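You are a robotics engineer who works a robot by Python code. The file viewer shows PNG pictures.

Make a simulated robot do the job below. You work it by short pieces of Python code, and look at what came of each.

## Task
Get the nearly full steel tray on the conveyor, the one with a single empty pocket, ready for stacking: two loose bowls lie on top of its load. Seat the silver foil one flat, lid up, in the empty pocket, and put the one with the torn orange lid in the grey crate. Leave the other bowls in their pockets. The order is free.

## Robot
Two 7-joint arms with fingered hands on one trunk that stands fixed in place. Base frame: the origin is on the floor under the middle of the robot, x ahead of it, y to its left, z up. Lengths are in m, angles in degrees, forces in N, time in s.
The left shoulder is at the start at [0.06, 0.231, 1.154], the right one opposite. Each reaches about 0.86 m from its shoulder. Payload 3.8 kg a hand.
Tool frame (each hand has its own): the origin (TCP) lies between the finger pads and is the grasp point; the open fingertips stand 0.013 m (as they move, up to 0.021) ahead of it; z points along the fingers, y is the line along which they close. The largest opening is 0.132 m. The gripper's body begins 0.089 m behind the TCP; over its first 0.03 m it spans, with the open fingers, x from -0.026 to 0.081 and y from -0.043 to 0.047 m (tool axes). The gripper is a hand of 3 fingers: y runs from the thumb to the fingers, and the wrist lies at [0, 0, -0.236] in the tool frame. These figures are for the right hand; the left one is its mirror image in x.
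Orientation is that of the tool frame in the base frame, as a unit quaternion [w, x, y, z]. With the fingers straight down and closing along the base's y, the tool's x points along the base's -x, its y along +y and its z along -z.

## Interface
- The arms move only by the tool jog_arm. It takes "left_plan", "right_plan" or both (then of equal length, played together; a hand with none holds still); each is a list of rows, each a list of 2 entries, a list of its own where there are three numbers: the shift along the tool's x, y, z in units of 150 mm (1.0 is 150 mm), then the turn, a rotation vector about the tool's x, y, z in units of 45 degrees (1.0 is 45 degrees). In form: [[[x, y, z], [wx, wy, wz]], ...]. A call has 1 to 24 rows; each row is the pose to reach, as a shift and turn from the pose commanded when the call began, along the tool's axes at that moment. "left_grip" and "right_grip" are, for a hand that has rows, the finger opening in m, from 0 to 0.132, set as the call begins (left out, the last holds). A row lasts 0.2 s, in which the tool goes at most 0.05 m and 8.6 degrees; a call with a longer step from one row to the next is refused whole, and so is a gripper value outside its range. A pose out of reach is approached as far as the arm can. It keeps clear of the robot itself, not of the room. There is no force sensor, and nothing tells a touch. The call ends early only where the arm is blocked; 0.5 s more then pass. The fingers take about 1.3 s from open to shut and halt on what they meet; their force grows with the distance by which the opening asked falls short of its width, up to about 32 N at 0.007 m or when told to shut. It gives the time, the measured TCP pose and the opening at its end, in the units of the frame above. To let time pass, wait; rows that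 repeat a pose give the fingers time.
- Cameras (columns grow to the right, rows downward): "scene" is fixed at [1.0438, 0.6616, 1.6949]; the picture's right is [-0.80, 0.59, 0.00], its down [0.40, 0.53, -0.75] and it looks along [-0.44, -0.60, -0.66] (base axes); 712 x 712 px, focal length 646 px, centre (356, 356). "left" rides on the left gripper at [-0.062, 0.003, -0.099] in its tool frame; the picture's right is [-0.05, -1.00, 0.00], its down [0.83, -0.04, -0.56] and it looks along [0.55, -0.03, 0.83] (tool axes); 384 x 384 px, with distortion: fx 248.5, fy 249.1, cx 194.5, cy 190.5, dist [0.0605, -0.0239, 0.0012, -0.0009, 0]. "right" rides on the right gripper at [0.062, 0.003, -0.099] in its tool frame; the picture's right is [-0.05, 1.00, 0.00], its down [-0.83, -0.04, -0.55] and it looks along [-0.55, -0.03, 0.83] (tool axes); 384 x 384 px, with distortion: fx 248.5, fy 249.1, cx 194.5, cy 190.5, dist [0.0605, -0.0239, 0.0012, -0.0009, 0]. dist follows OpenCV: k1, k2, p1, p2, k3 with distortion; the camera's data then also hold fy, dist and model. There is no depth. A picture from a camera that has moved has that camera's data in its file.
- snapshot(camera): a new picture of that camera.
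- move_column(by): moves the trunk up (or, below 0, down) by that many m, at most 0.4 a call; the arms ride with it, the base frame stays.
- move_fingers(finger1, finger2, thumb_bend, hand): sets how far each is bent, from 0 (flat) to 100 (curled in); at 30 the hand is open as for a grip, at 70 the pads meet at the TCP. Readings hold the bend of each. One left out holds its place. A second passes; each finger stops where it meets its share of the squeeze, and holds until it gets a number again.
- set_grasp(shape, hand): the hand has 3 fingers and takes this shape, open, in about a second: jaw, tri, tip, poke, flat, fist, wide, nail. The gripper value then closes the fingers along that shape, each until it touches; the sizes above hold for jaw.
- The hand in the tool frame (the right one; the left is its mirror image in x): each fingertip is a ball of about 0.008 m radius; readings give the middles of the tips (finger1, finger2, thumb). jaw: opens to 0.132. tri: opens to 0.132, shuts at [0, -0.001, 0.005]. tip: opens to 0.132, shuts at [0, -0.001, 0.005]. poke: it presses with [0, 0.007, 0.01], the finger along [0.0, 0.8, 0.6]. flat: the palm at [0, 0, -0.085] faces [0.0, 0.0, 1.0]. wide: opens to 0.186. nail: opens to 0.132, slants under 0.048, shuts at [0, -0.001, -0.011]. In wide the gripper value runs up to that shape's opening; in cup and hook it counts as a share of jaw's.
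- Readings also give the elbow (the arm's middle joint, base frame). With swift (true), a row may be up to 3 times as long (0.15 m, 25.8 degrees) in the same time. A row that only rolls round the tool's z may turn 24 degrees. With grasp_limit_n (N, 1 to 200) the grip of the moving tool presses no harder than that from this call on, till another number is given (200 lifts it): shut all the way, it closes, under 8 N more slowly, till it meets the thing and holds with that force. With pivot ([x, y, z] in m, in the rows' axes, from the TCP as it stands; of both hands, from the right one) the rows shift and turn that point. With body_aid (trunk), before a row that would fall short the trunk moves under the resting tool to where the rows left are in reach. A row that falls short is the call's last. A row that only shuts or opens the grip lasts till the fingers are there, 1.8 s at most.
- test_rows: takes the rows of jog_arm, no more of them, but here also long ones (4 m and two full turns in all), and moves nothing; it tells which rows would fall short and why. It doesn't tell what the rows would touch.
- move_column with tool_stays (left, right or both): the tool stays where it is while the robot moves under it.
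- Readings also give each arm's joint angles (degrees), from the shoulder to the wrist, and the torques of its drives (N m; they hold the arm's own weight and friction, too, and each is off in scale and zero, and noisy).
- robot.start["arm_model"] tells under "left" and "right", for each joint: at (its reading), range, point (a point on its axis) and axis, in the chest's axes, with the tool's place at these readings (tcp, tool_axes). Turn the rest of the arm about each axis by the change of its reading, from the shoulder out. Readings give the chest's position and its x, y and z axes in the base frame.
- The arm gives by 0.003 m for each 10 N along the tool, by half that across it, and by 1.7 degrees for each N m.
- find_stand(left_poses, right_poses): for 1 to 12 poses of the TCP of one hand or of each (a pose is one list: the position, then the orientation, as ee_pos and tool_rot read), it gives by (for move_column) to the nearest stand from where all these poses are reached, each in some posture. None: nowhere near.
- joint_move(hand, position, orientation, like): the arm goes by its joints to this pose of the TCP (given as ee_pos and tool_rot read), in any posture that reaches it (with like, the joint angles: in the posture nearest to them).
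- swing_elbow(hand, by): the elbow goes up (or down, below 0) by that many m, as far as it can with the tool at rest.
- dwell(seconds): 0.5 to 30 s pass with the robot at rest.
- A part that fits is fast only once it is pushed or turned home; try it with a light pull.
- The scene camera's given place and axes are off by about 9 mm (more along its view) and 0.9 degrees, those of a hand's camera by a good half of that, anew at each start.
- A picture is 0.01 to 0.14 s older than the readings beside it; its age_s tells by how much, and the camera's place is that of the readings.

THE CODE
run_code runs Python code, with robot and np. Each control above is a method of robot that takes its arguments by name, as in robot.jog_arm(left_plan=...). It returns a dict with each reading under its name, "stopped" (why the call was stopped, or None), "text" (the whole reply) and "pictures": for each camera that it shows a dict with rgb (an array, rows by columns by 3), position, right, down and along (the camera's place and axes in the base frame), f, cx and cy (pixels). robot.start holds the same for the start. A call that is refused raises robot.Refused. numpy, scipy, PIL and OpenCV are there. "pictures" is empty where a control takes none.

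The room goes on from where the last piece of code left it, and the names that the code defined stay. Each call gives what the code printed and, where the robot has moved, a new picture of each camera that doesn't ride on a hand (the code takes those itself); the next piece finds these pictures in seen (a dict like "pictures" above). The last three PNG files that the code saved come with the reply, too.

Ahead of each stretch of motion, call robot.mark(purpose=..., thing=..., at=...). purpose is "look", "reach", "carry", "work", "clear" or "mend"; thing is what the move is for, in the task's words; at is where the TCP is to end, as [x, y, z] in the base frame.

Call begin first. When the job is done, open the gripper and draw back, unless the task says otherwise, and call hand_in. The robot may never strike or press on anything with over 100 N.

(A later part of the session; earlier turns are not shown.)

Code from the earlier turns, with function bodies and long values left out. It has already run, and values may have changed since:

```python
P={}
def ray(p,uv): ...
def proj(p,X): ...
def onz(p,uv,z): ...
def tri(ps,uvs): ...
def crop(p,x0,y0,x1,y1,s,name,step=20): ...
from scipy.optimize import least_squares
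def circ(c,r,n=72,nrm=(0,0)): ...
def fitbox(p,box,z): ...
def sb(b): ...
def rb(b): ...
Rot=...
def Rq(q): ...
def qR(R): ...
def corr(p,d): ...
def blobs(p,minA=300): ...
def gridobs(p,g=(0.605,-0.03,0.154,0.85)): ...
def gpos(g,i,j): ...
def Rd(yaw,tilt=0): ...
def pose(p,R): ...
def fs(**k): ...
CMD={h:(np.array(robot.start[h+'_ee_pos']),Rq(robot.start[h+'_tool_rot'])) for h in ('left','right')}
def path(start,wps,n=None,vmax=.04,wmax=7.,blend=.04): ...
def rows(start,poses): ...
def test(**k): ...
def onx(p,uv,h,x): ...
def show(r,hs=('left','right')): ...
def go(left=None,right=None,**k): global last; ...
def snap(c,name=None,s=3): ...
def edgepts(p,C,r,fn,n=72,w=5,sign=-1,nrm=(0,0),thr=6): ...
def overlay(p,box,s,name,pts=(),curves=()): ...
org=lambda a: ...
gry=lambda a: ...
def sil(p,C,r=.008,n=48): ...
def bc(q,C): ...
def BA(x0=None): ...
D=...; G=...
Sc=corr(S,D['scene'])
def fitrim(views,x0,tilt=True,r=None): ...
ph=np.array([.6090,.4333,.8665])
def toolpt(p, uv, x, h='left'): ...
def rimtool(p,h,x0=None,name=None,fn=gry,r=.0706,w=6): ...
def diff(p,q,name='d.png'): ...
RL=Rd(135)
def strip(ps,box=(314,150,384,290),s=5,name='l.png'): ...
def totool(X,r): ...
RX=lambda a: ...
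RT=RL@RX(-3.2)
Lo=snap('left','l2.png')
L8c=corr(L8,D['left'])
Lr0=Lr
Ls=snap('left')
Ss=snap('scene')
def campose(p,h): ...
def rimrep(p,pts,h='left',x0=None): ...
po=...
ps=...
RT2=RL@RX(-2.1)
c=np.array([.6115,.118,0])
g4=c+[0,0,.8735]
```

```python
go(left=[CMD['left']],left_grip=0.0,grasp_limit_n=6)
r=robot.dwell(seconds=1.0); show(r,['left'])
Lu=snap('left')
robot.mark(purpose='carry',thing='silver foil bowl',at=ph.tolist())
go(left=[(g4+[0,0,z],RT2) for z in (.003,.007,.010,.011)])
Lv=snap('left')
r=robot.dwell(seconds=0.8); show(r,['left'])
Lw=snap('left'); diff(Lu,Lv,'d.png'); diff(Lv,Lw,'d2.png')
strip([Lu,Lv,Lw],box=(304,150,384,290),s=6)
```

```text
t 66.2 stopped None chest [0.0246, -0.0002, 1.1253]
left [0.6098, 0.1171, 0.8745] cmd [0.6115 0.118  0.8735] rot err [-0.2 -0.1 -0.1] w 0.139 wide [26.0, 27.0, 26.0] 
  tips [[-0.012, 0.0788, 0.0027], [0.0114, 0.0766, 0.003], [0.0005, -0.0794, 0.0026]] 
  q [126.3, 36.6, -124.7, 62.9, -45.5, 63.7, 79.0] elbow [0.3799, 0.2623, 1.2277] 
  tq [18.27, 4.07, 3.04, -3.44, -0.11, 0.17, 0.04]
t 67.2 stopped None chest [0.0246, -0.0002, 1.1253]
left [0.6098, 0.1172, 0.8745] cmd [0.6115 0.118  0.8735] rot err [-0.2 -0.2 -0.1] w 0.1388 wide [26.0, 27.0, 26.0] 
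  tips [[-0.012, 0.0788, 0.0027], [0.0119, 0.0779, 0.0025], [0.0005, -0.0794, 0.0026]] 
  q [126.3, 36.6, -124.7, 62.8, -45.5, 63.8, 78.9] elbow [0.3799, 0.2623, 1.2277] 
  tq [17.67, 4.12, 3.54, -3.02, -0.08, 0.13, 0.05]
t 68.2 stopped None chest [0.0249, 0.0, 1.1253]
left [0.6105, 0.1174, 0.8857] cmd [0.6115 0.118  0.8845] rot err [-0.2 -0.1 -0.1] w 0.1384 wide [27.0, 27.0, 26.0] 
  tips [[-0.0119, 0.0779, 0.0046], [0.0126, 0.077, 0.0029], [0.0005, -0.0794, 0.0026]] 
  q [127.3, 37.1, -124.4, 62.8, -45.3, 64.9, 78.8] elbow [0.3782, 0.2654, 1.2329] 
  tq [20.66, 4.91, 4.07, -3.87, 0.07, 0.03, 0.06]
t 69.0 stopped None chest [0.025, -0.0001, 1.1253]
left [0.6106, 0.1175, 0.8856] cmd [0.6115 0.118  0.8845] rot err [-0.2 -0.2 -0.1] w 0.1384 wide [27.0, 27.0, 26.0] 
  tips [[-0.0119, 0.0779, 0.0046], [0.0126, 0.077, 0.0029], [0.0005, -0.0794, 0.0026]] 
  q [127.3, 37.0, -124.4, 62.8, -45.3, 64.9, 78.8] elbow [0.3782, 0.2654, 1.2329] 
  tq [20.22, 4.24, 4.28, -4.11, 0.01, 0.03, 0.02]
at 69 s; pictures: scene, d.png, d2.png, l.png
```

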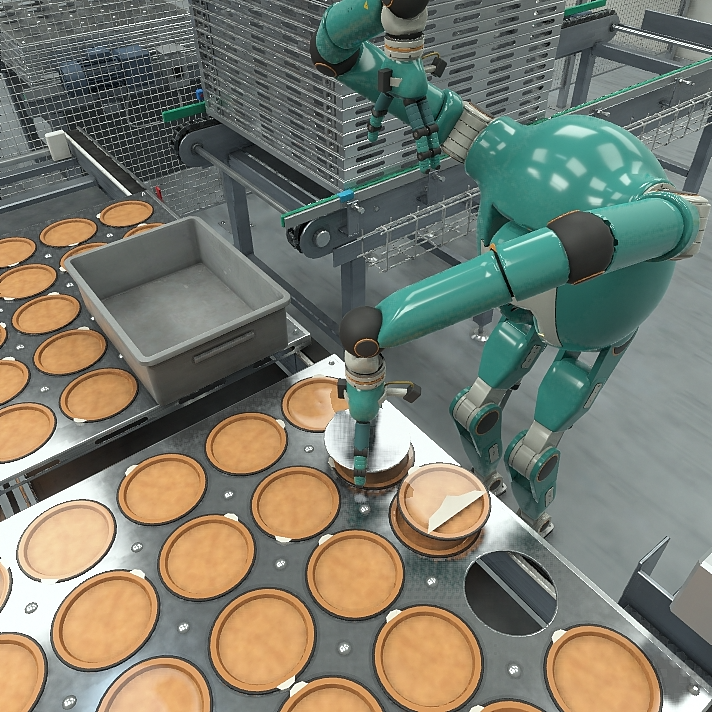

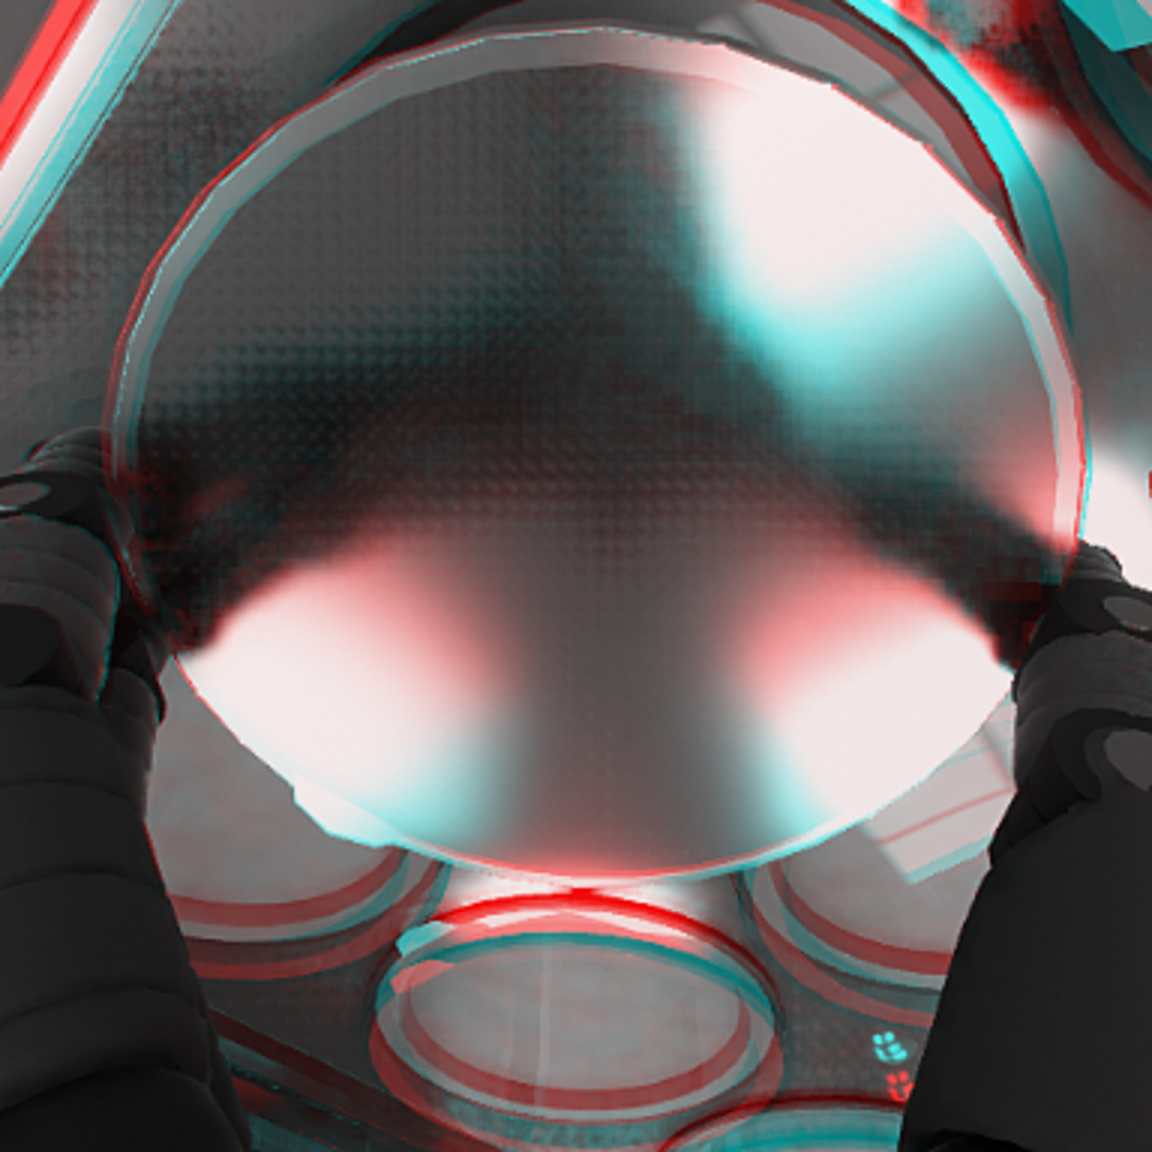

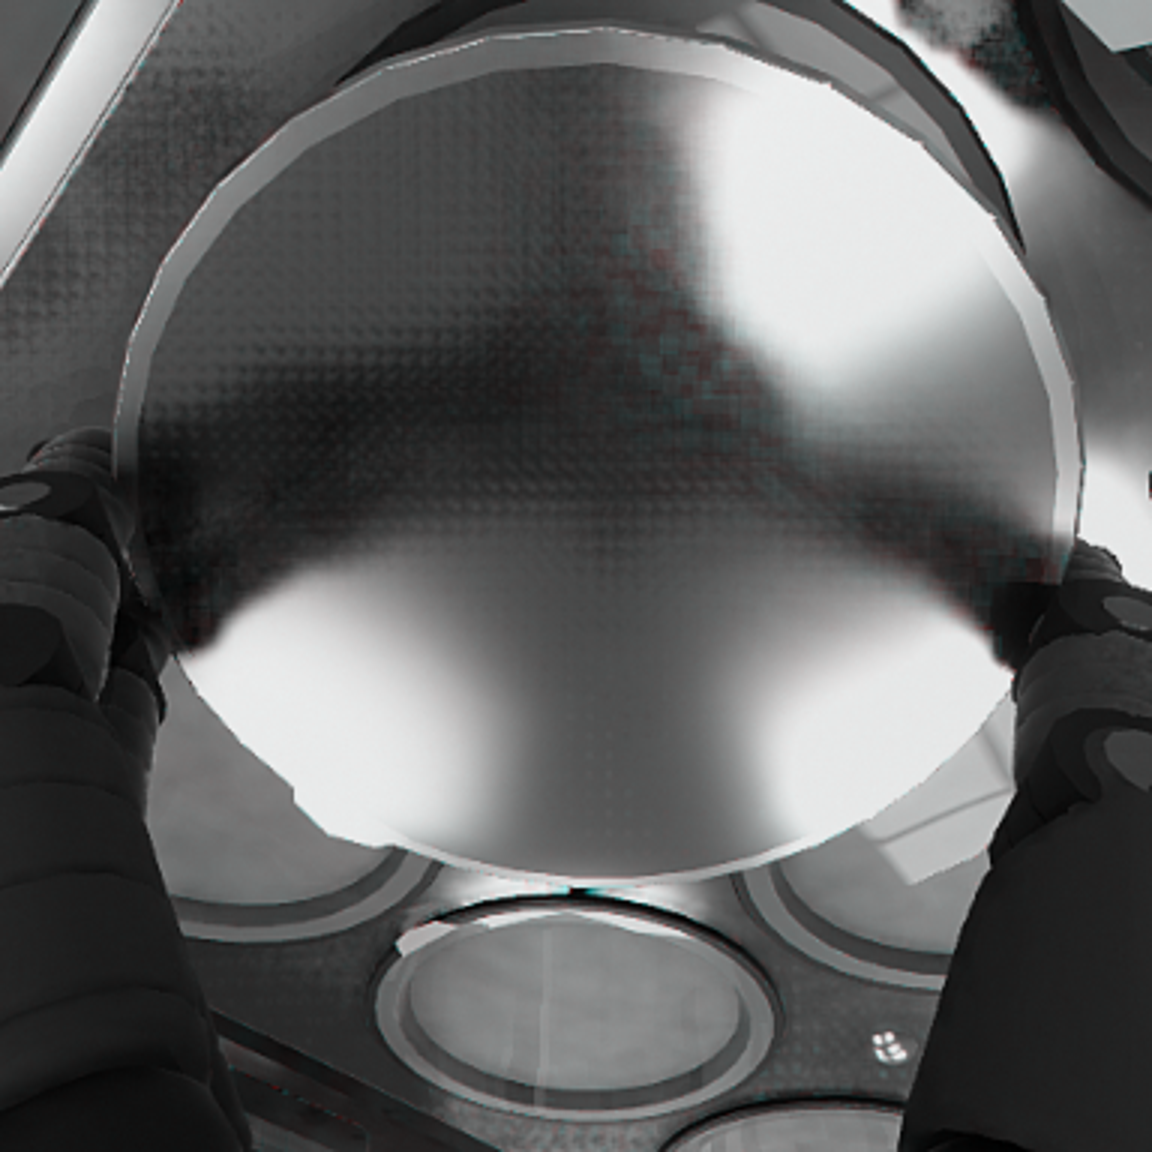

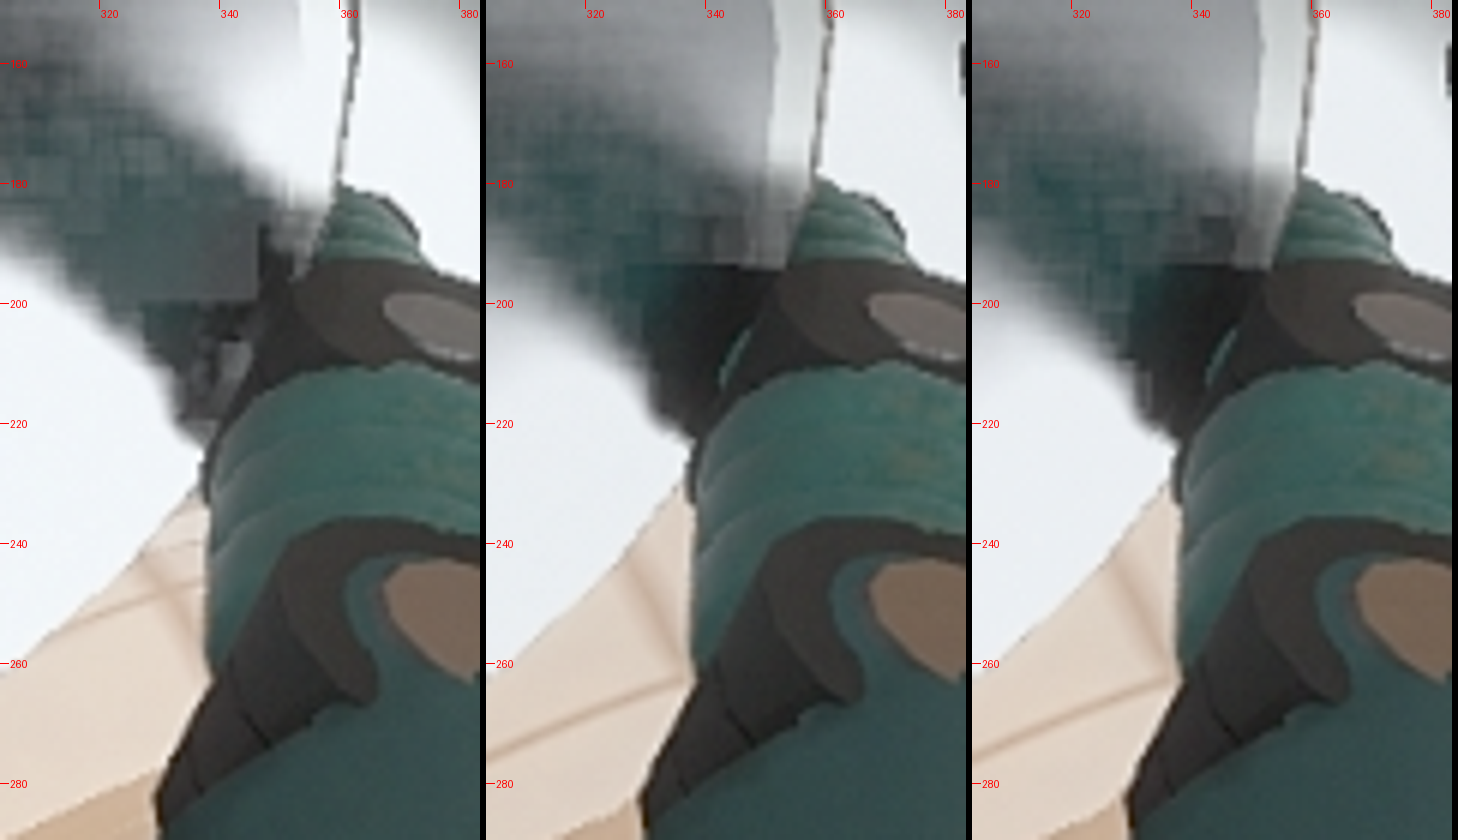

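```python
ph=np.array([.6092,.4333,.870])
robot.mark(purpose='carry',thing='silver foil bowl',at=ph.tolist())
pl=path(CMD['left'],[(np.array([.611,.128,.908]),RT2),(np.array([.6105,.165,.925]),RT2),(np.array([.6092,.405,.925]),RT2),(np.array([.6092,.4333,.912]),RT2),(np.array([.6092,.4333,.886]),RT2)],vmax=.021,blend=.012)
print(len(pl),np.array([p for p,R in pl]).round(3)[:,1:].tolist()); t=test(left=pl); print(t); assert t.startswith('every')
go(left=pl)
Lx=snap('left','l.png'); diff(Lw,Lx,'d2.png')
Sx=snap('scene'); crop(Sx,430,480,600,650,7,'s.png',10)
```

```text
20 [[0.12, 0.889], [0.126, 0.901], [0.14, 0.914], [0.159, 0.922], [0.178, 0.925], [0.199, 0.925], [0.219, 0.925], [0.24, 0.925], [0.26, 0.925], [0.28, 0.925], [0.301, 0.925], [0.321, 0.925], [0.342, 0.925], [0.362, 0.925], [0.382, 0.925], [0.403, 0.924], [0.422, 0.917], [0.433, 0.904], [0.433, 0.891], [0.433, 0.886]]
every row is in reach
left fingertips at the last pose, as now bent (base frame): [[0.545, 0.387, 0.886], [0.563, 0.371, 0.887], [0.665, 0.489, 0.882]]
t 73.4 stopped None chest [0.0255, 0.0001, 1.1242]
left [0.6083, 0.4326, 0.8868] cmd [0.6092 0.4333 0.886 ] rot err [-0.2 -0.2 -0.1] w 0.1353 wide [27.0, 27.0, 28.0] 
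  tips [[-0.0119, 0.0779, 0.0046], [0.0124, 0.0768, 0.0046], [0.0001, -0.0786, 0.0014]] 
  q [116.9, 65.1, -122.4, 53.0, -50.6, 72.4, 45.3] elbow [0.3271, 0.4172, 1.2054] 
  tq [16.99, 2.76, 4.19, -3.92, -0.01, -0.04, 0.05]
at 73 s; pictures: scene, l.png, d2.png, s.png
```

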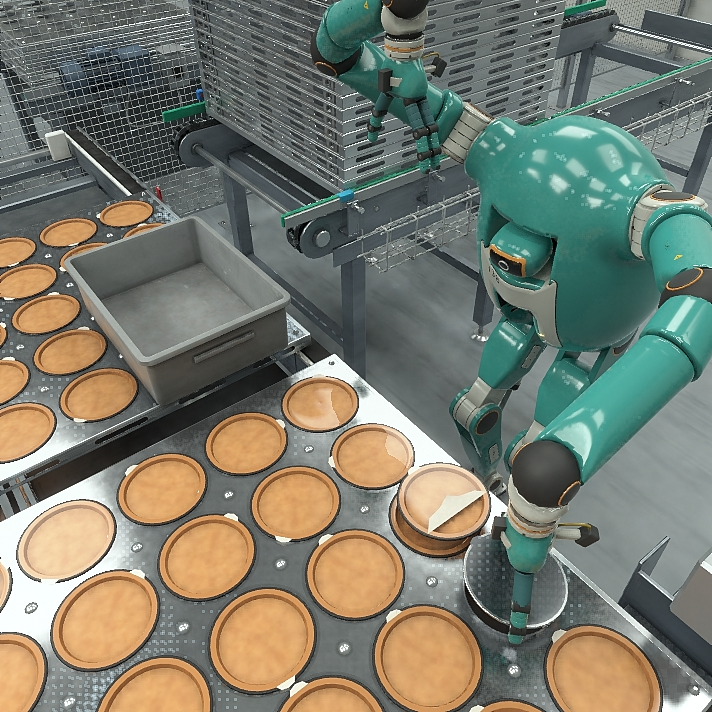

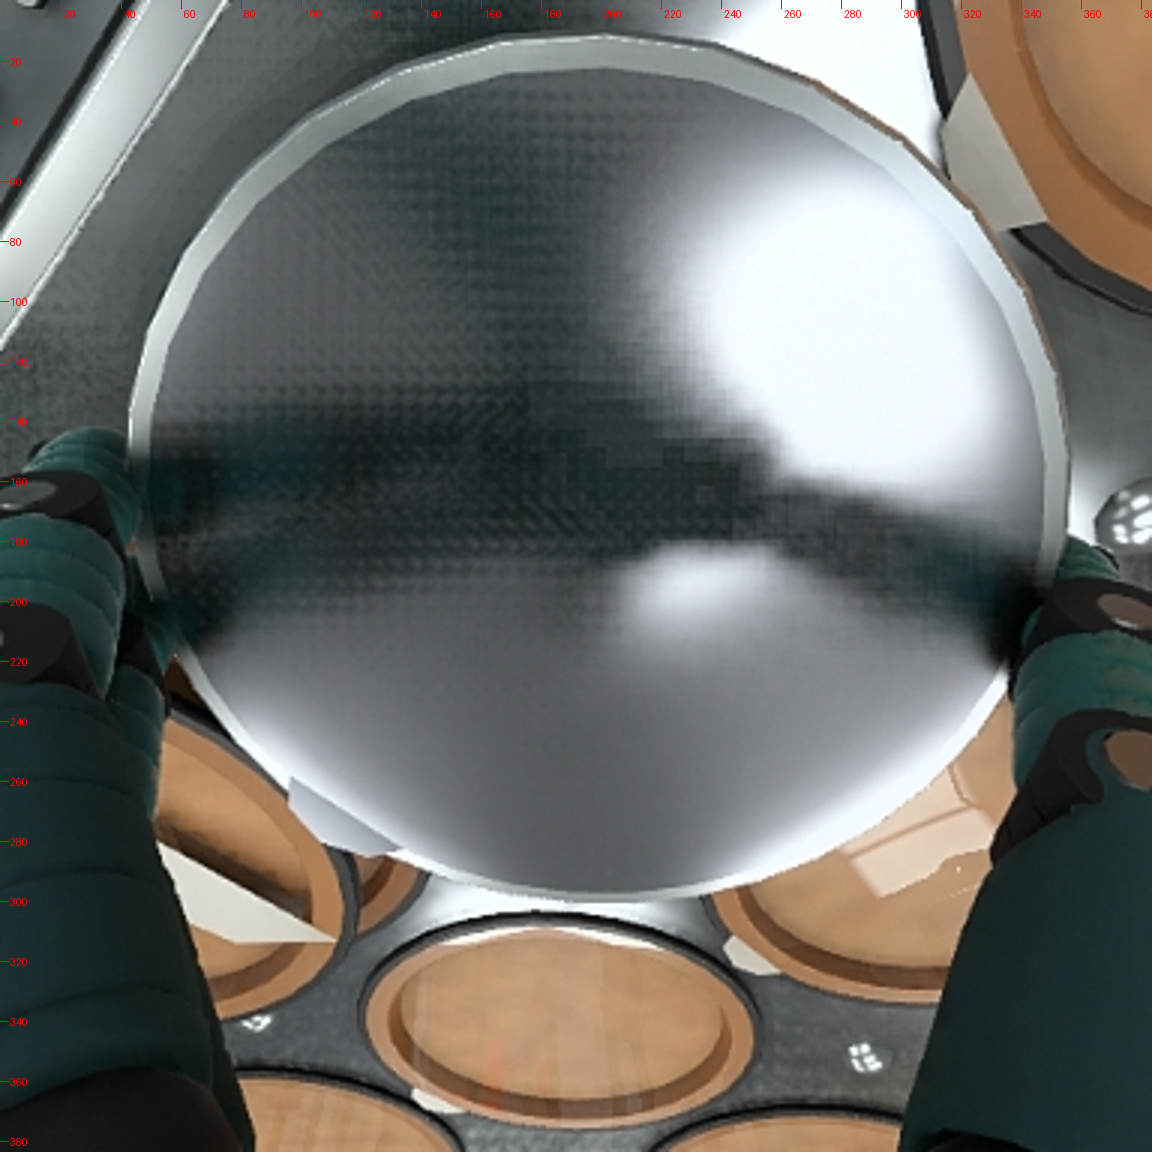

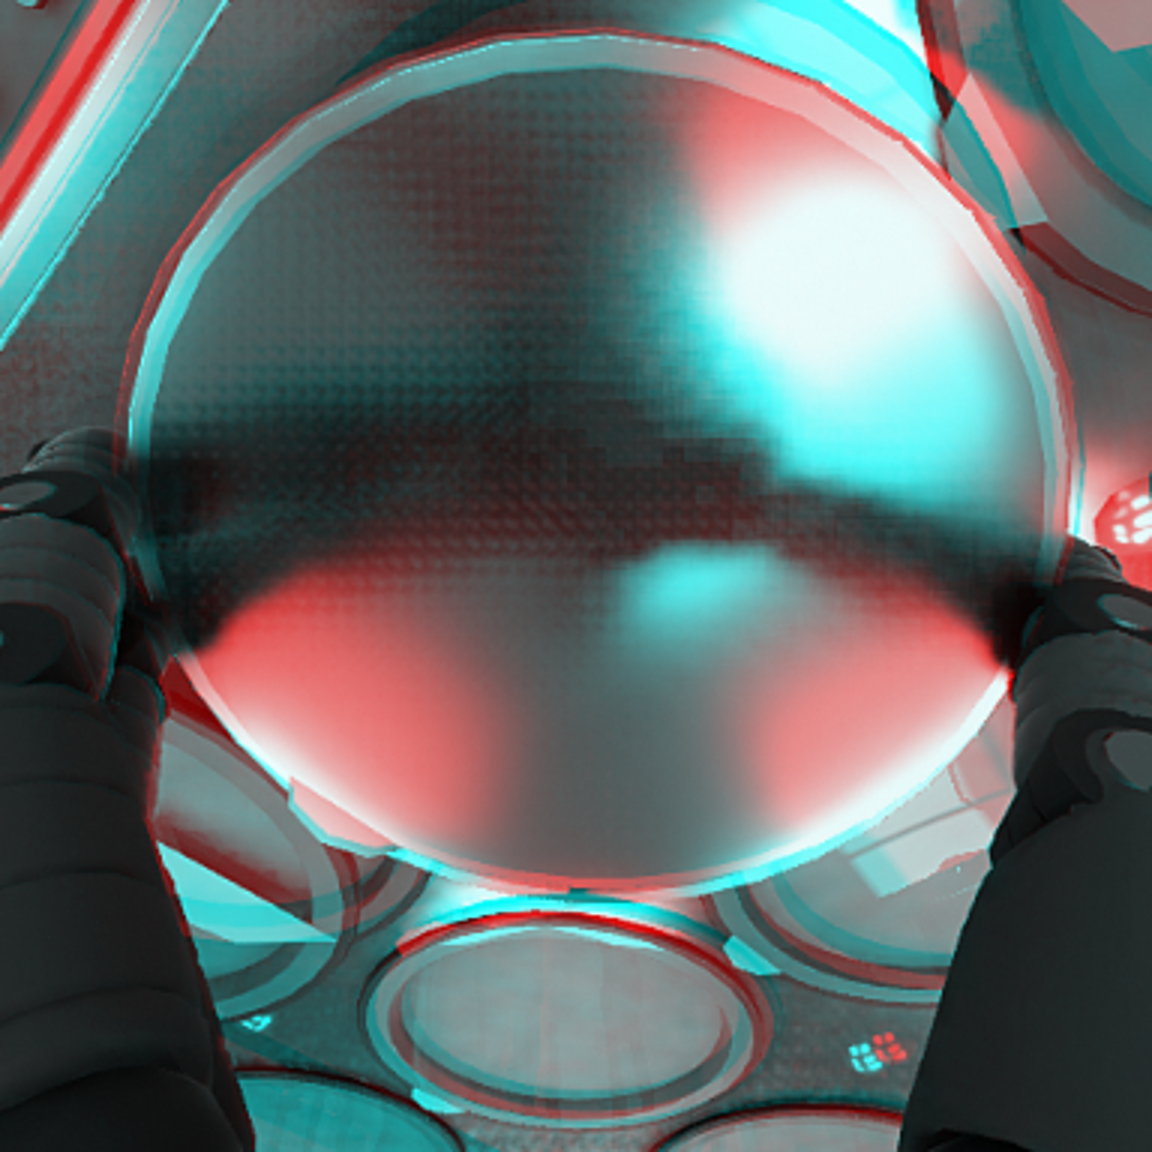

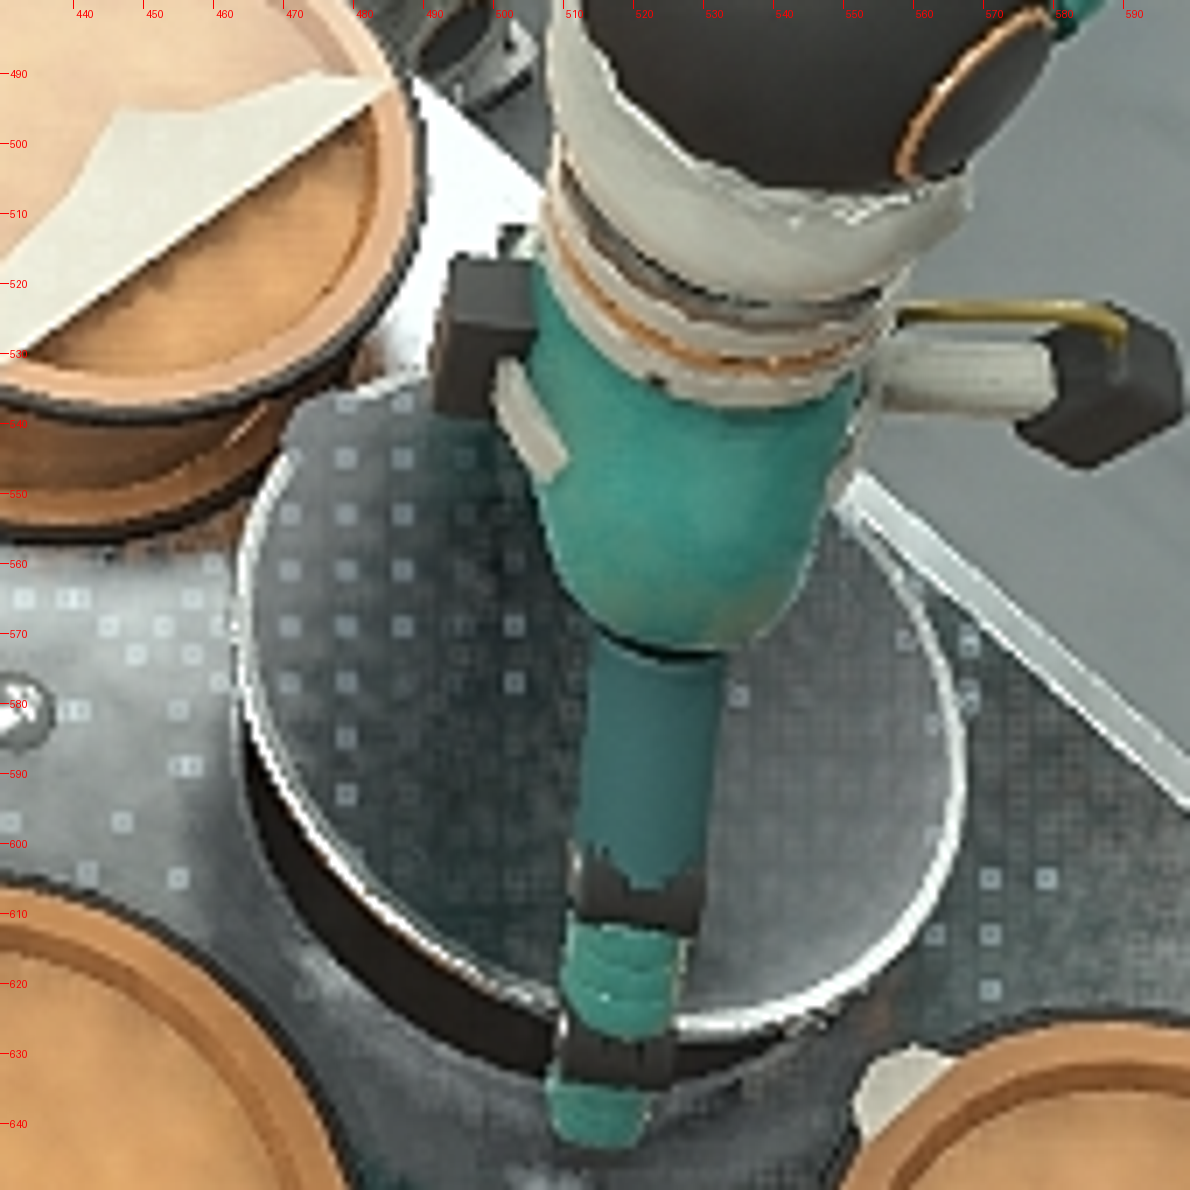

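```python
px=[(605,35),(497,42),(400,72),(313,117),(240,180),(185,252),(146,335),(129,420),(215,712),(270,770),(420,862),(500,890),(600,903),(700,895),(800,866),(900,806),(970,738),(1068,520),(1071,455),(1060,375),(1028,290),(975,210),(903,140),(815,82),(717,45)]
xx=rimrep(Lx,px)
sx=np.array([(238,660),(243,560),(290,450),(330,865-10),(420,945),(510,1000),(720,1037),(820,1012),(910,935),(965,800),(945,660),(890,555)])/7+[430,480]-.5
fitrim([(Sc,sx)],xx[:3],True,.070)
Lxc=corr(Lx,D['left'])
for i,j in [(1,2),(1,3),(0,4)]:
    e=edgepts(Lxc,gpos(G,i,j),G[6],org,n=120,w=5,thr=10); C=gpos(G,i,j); X=onz(Lxc,e,G[2])
    s=least_squares(lambda x:np.linalg.norm(X[:,:2]-x,axis=1)-G[6],C[:2],loss='soft_l1',f_scale=.0005); print(i,j,len(e),(s.x-C[:2]).round(4))
```

```text
[ 0.6046  0.4375  0.8939  0.07    0.1103 -0.0653] rms 0.57
centre [-0.0019  0.0002 -0.0072] at fingers/thumb [[-0.0123, 0.0693, -0.0013], [0.012, 0.0688, -0.0044], [-0.0001, -0.0696, -0.0122]]
[ 0.607   0.4344  0.8937  0.07    0.0689 -0.1005] rms 0.16
1 2 120 [0.0037 0.0004]
1 3 30 [0.002 0.001]
0 4 3 [-0.0034  0.0023]
at 73 s; pictures: none, as the robot has not moved
```

```python
RY=lambda a:Rot.from_euler('y',a,degrees=True).as_matrix()
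RP=RT2@RY(-6.5); ph=np.array([.6106,.4316,.8675])
robot.mark(purpose='carry',thing='silver foil bowl',at=ph.tolist())
pl=path(CMD['left'],[(ph+[0,0,.008],RT2@RY(-6)),(ph,RP)],n=5,blend=.003); t=test(left=pl); print(t); assert t.startswith('every')
go(left=pl)
Ly=snap('left')
robot.mark(purpose='clear',thing='silver foil bowl',at=(ph+[0,0,.05]).tolist())
go(left=[CMD['left']],left_grip=.156)
Lz=snap('left','l.png')
Sz=snap('scene'); crop(Sz,430,480,600,650,7,'s.png',10)
```

```text
every row is in reach
left fingertips at the last pose, as now bent (base frame): [[0.546, 0.386, 0.869], [0.564, 0.369, 0.866], [0.665, 0.487, 0.864]]
t 74.7 stopped None chest [0.0252, 0.0, 1.1242]
left [0.6101, 0.431, 0.8687] cmd [0.6106 0.4316 0.8675] rot err [ 0.1  0.1 -0.3] w 0.1352 wide [27.0, 27.0, 28.0] 
  tips [[-0.013, 0.0774, 0.0043], [0.0124, 0.0768, 0.0046], [0.0001, -0.0786, 0.0014]] 
  q [113.9, 58.5, -123.4, 45.4, -51.4, 76.5, 45.4] elbow [0.3508, 0.3916, 1.1831] 
  tq [18.94, 4.06, 2.95, -3.35, -0.06, 0.07, 0.08]
t 75.8 stopped None chest [0.0254, -0.0001, 1.1242]
left [0.6102, 0.4311, 0.8687] cmd [0.6106 0.4316 0.8675] rot err [-0.2  0.1 -0.2] w 0.1538 wide [19.0, 19.0, 10.0] 
  tips [[-0.0124, 0.0863, -0.0018], [0.0117, 0.0864, -0.0017], [-0.0005, -0.0873, -0.0028]] 
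  q [113.9, 58.5, -123.3, 45.3, -51.3, 76.6, 45.2] elbow [0.3508, 0.3916, 1.1831] 
  tq [17.47, 3.46, 3.17, -3.53, -0.1, 0.11, 0.03]
at 76 s; pictures: scene, l.png, s.png
```

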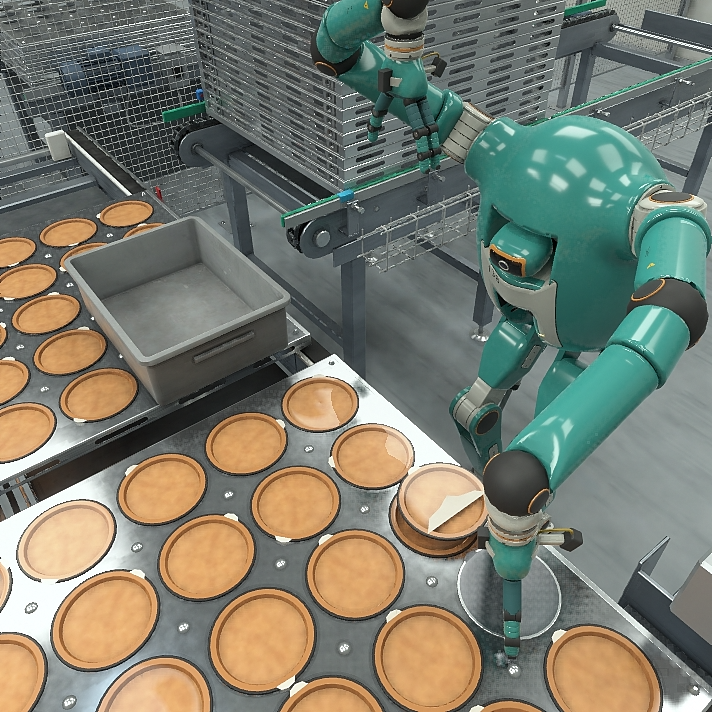

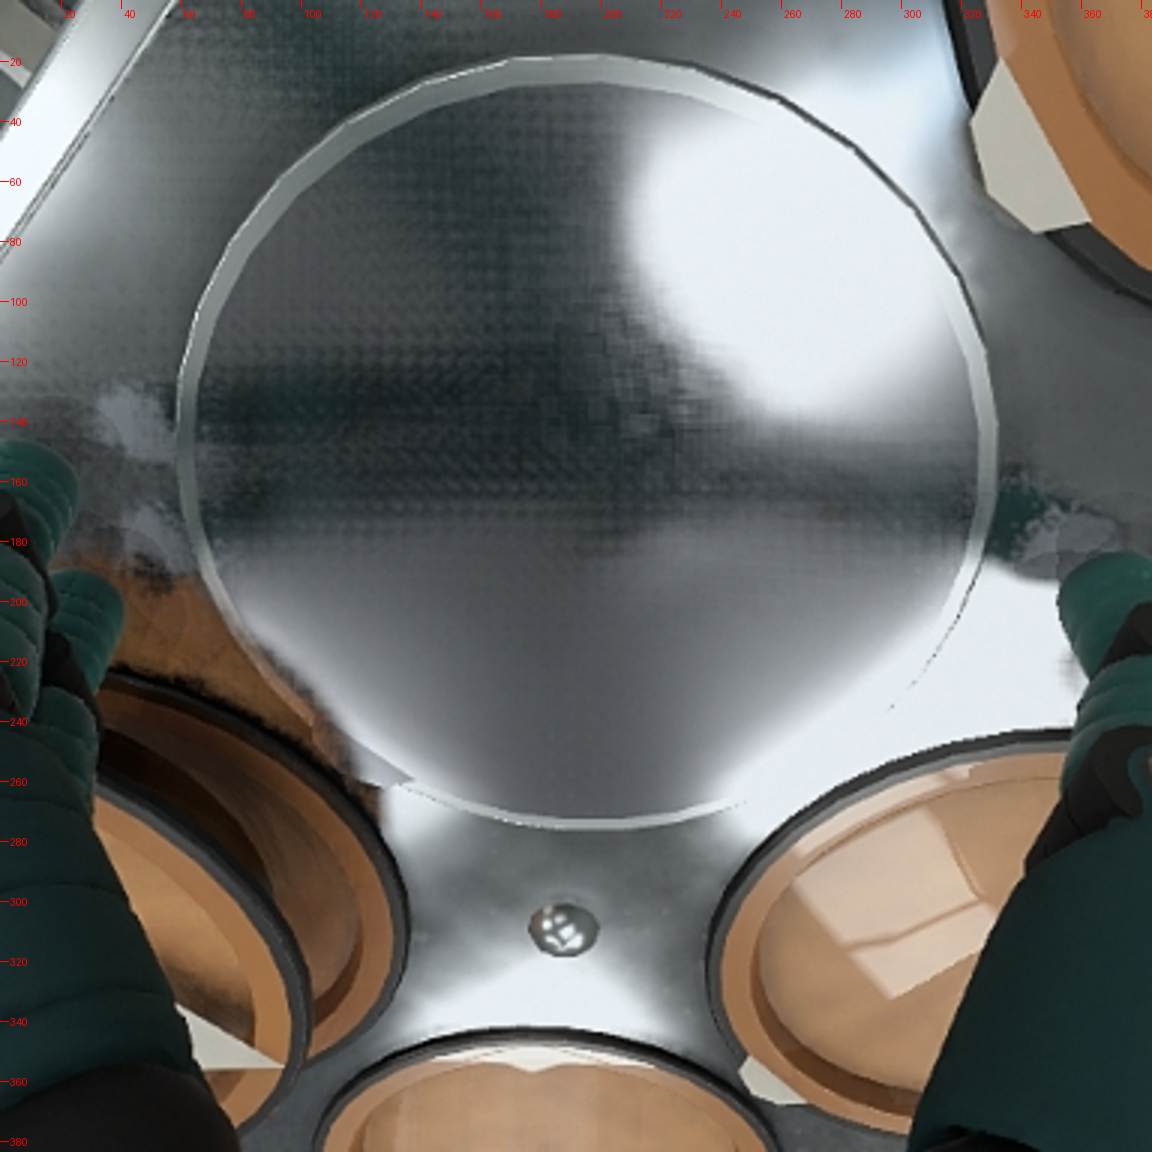

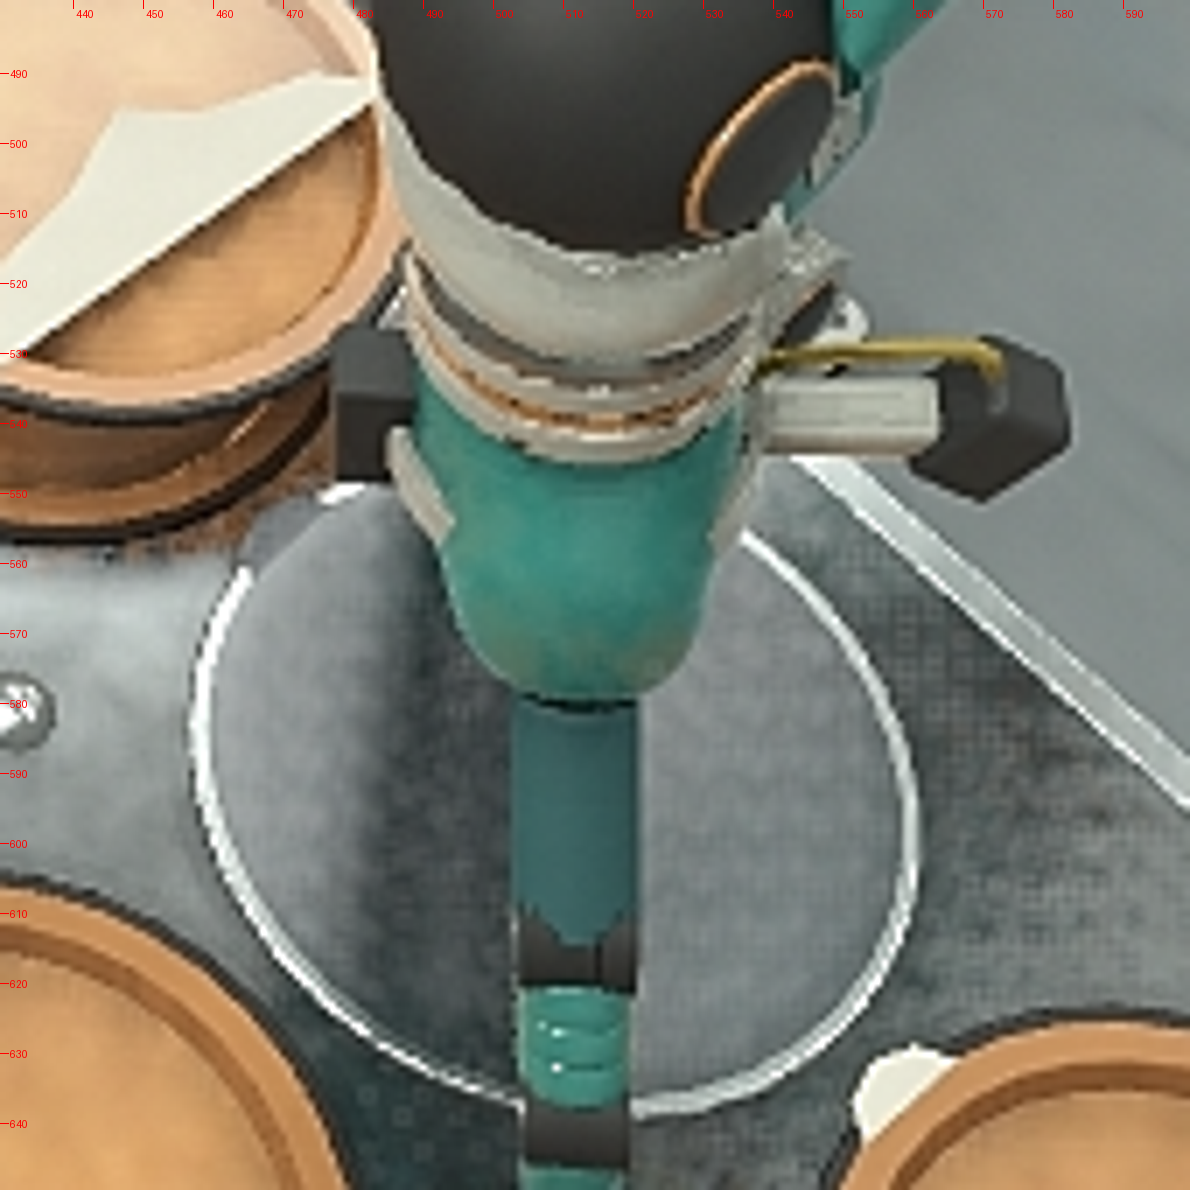

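```python
pz=[(605,54),(512,57),(425,79),(343,119),(278,173),(227,238),(193,312),(176,385),(175,460),(190,565),(270,680),(430,797),(520,822),(600,830),(690,820),(890,710),(965,610),(992,520),(999,430),(987,355),(960,275),(918,205),(857,143),(782,96),(697,64)]
fitrim([(corr(Lz,D['left']),np.array(pz)/3-.5)],[.608,.433,.858],True,.070)
st=np.array([(220,500),(240,400),(300,300),(500,192),(640,172),(780,190),(930,250),(1060,360),(1135,460),(1160,600),(1135,720),(1070,820),(930,915),(750,957),(560,930),(400,850),(290,730),(235,610)])/10+[375,445]-.5
l8=np.array([(652,925),(662,870),(700,825),(760,790),(665,975),(720,1025),(800,1050),(850,1053)])/3-.5
xt=fitrim([(Sc,st),(L8c,l8)],[.592,.28,.884],False); print('tab',onz(Sc,[(412,469)],.886)[0,:2]-xt[:2])
torn=np.array([xt[0],xt[1],.885]); gt=np.array([torn[0]+.001,torn[1]+.0003,.8735])
pl=path(CMD['left'],[(ph+[0,-.005,.05],RT2@RY(-4)),(gt+[.006,.07,.062],RT2@RY(-1)),(gt+[0,0,.045],RT2)],vmax=.04,blend=.02)
print(len(pl),np.array([p for p,R in pl]).round(3)[:,1:].tolist()); t=test(left=pl); print(t); assert t.startswith('every')
robot.mark(purpose='reach',thing='bowl with the torn orange lid',at=gt.tolist())
go(left=pl,left_grip=.164)
M1=snap('left','l.png')
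```

```text
[0.6062 0.4329 0.8598 0.07   0.018  0.0101] rms 0.71
[ 0.5912  0.2803  0.8843  0.0709 -0.     -0.    ] rms 0.91
tab [ 0.00099148 -0.07028339]
8 [[0.431, 0.875], [0.428, 0.899], [0.411, 0.921], [0.378, 0.929], [0.345, 0.933], [0.311, 0.926], [0.288, 0.92], [0.281, 0.918]]
every row is in reach
left fingertips at the last pose, as now bent (base frame): [[0.523, 0.229, 0.924], [0.54, 0.212, 0.924], [0.653, 0.342, 0.919]]
t 77.9 stopped None chest [0.0253, 0.0, 1.1246]
left [0.5896, 0.281, 0.9193] cmd [0.5922 0.2806 0.9185] rot err [ 0.1 -0.4  0. ] w 0.1636 wide [15.0, 15.0, 5.0] 
  tips [[-0.0115, 0.0898, -0.005], [0.0114, 0.0896, -0.0045], [-0.0005, -0.0919, -0.007]] 
  q [127.7, 61.0, -121.2, 74.3, -55.4, 69.5, 70.4] elbow [0.3309, 0.3888, 1.2495] 
  tq [16.44, 2.45, 4.81, -3.0, 0.03, -0.08, 0.03]
at 78 s; pictures: scene, l.png
```

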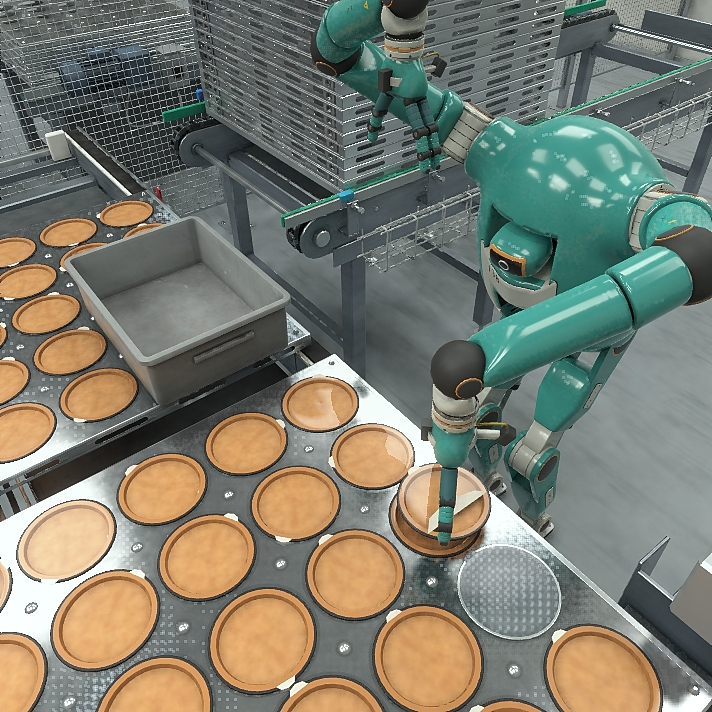

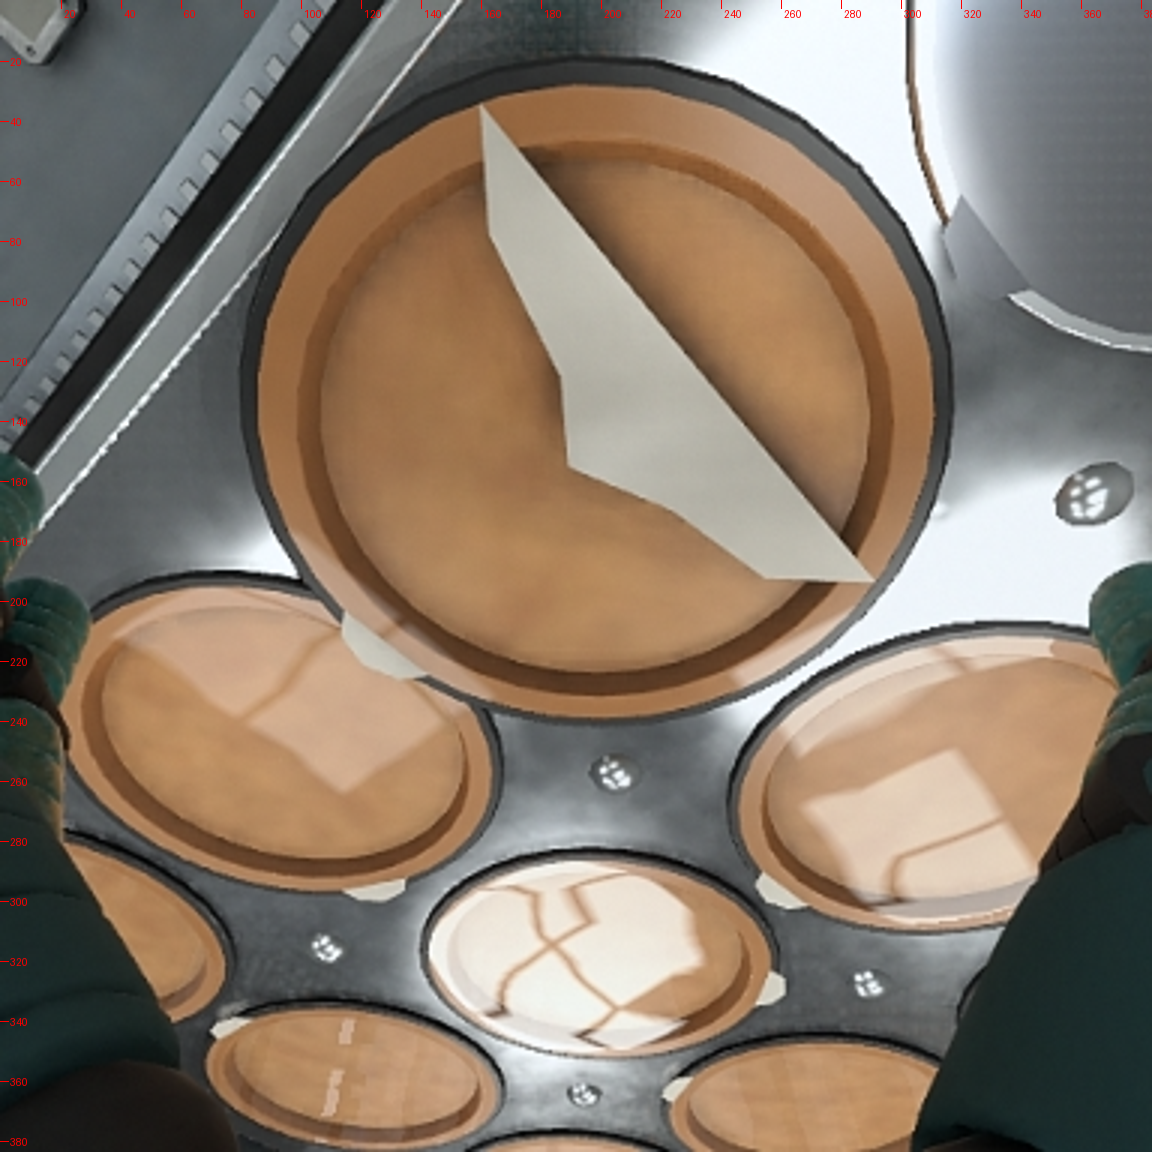

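```python
pm=np.array([(570,57),(655,59),(735,80),(805,118),(865,170),(912,240),(942,315),(954,395),(948,465),(925,540),(890,595),(820,658),(700,712),(600,725),(500,712),(310,590),(262,500),(242,420),(245,330),(270,250),(320,178),(400,112),(485,72)])/3-.5
xm=fitrim([(corr(M1,D['left']),pm)],torn,True,.070)
want=xm[:3]-RT2@np.array([-.0013,.0005,-.0108]); print('want',want)
gt=np.array([want[0]+.0012,want[1]+.0003,.8735]); assert np.linalg.norm(gt[:2]-torn[:2])<.006 and abs(xm[2]-.8855)<.002
robot.mark(purpose='reach',thing='bowl with the torn orange lid',at=gt.tolist())
go(left=path(CMD['left'],[(gt,RT2)],n=5),left_grip=.158)
M2=snap('left','l.png')
xm2=rimrep(M2,(proj(corr(M2,D['left']),circ(xm[:3],.07,24))+.5)*3)
```

```text
[0.5877 0.2816 0.887  0.07   0.0095 0.0199] rms 0.58
want [0.58873304 0.28079284 0.87615261]
t 79.3 stopped None chest [0.0252, -0.0001, 1.1246]
left [0.5895, 0.2815, 0.874] cmd [0.5899 0.2811 0.8735] rot err [0.2 0.2 0.2] w 0.1575 wide [19.0, 18.0, 11.0] 
  tips [[-0.0115, 0.0864, -0.0033], [0.0118, 0.0866, -0.0037], [0.0, -0.0871, -0.0039]] 
  q [123.2, 60.0, -121.3, 75.1, -56.9, 64.1, 71.1] elbow [0.3404, 0.3899, 1.231] 
  tq [16.54, 2.99, 4.77, -2.46, 0.04, -0.1, 0.08]
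[ 0.5877  0.2816  0.887   0.07    0.     -0.    ] rms 0.0
centre [ 0.0006  0.0006 -0.012 ] at fingers/thumb [[-0.0121, 0.0694, -0.0098], [0.0122, 0.0696, -0.0098], [-0.0001, -0.0694, -0.0142]]
at 79 s; pictures: scene, l.png
```

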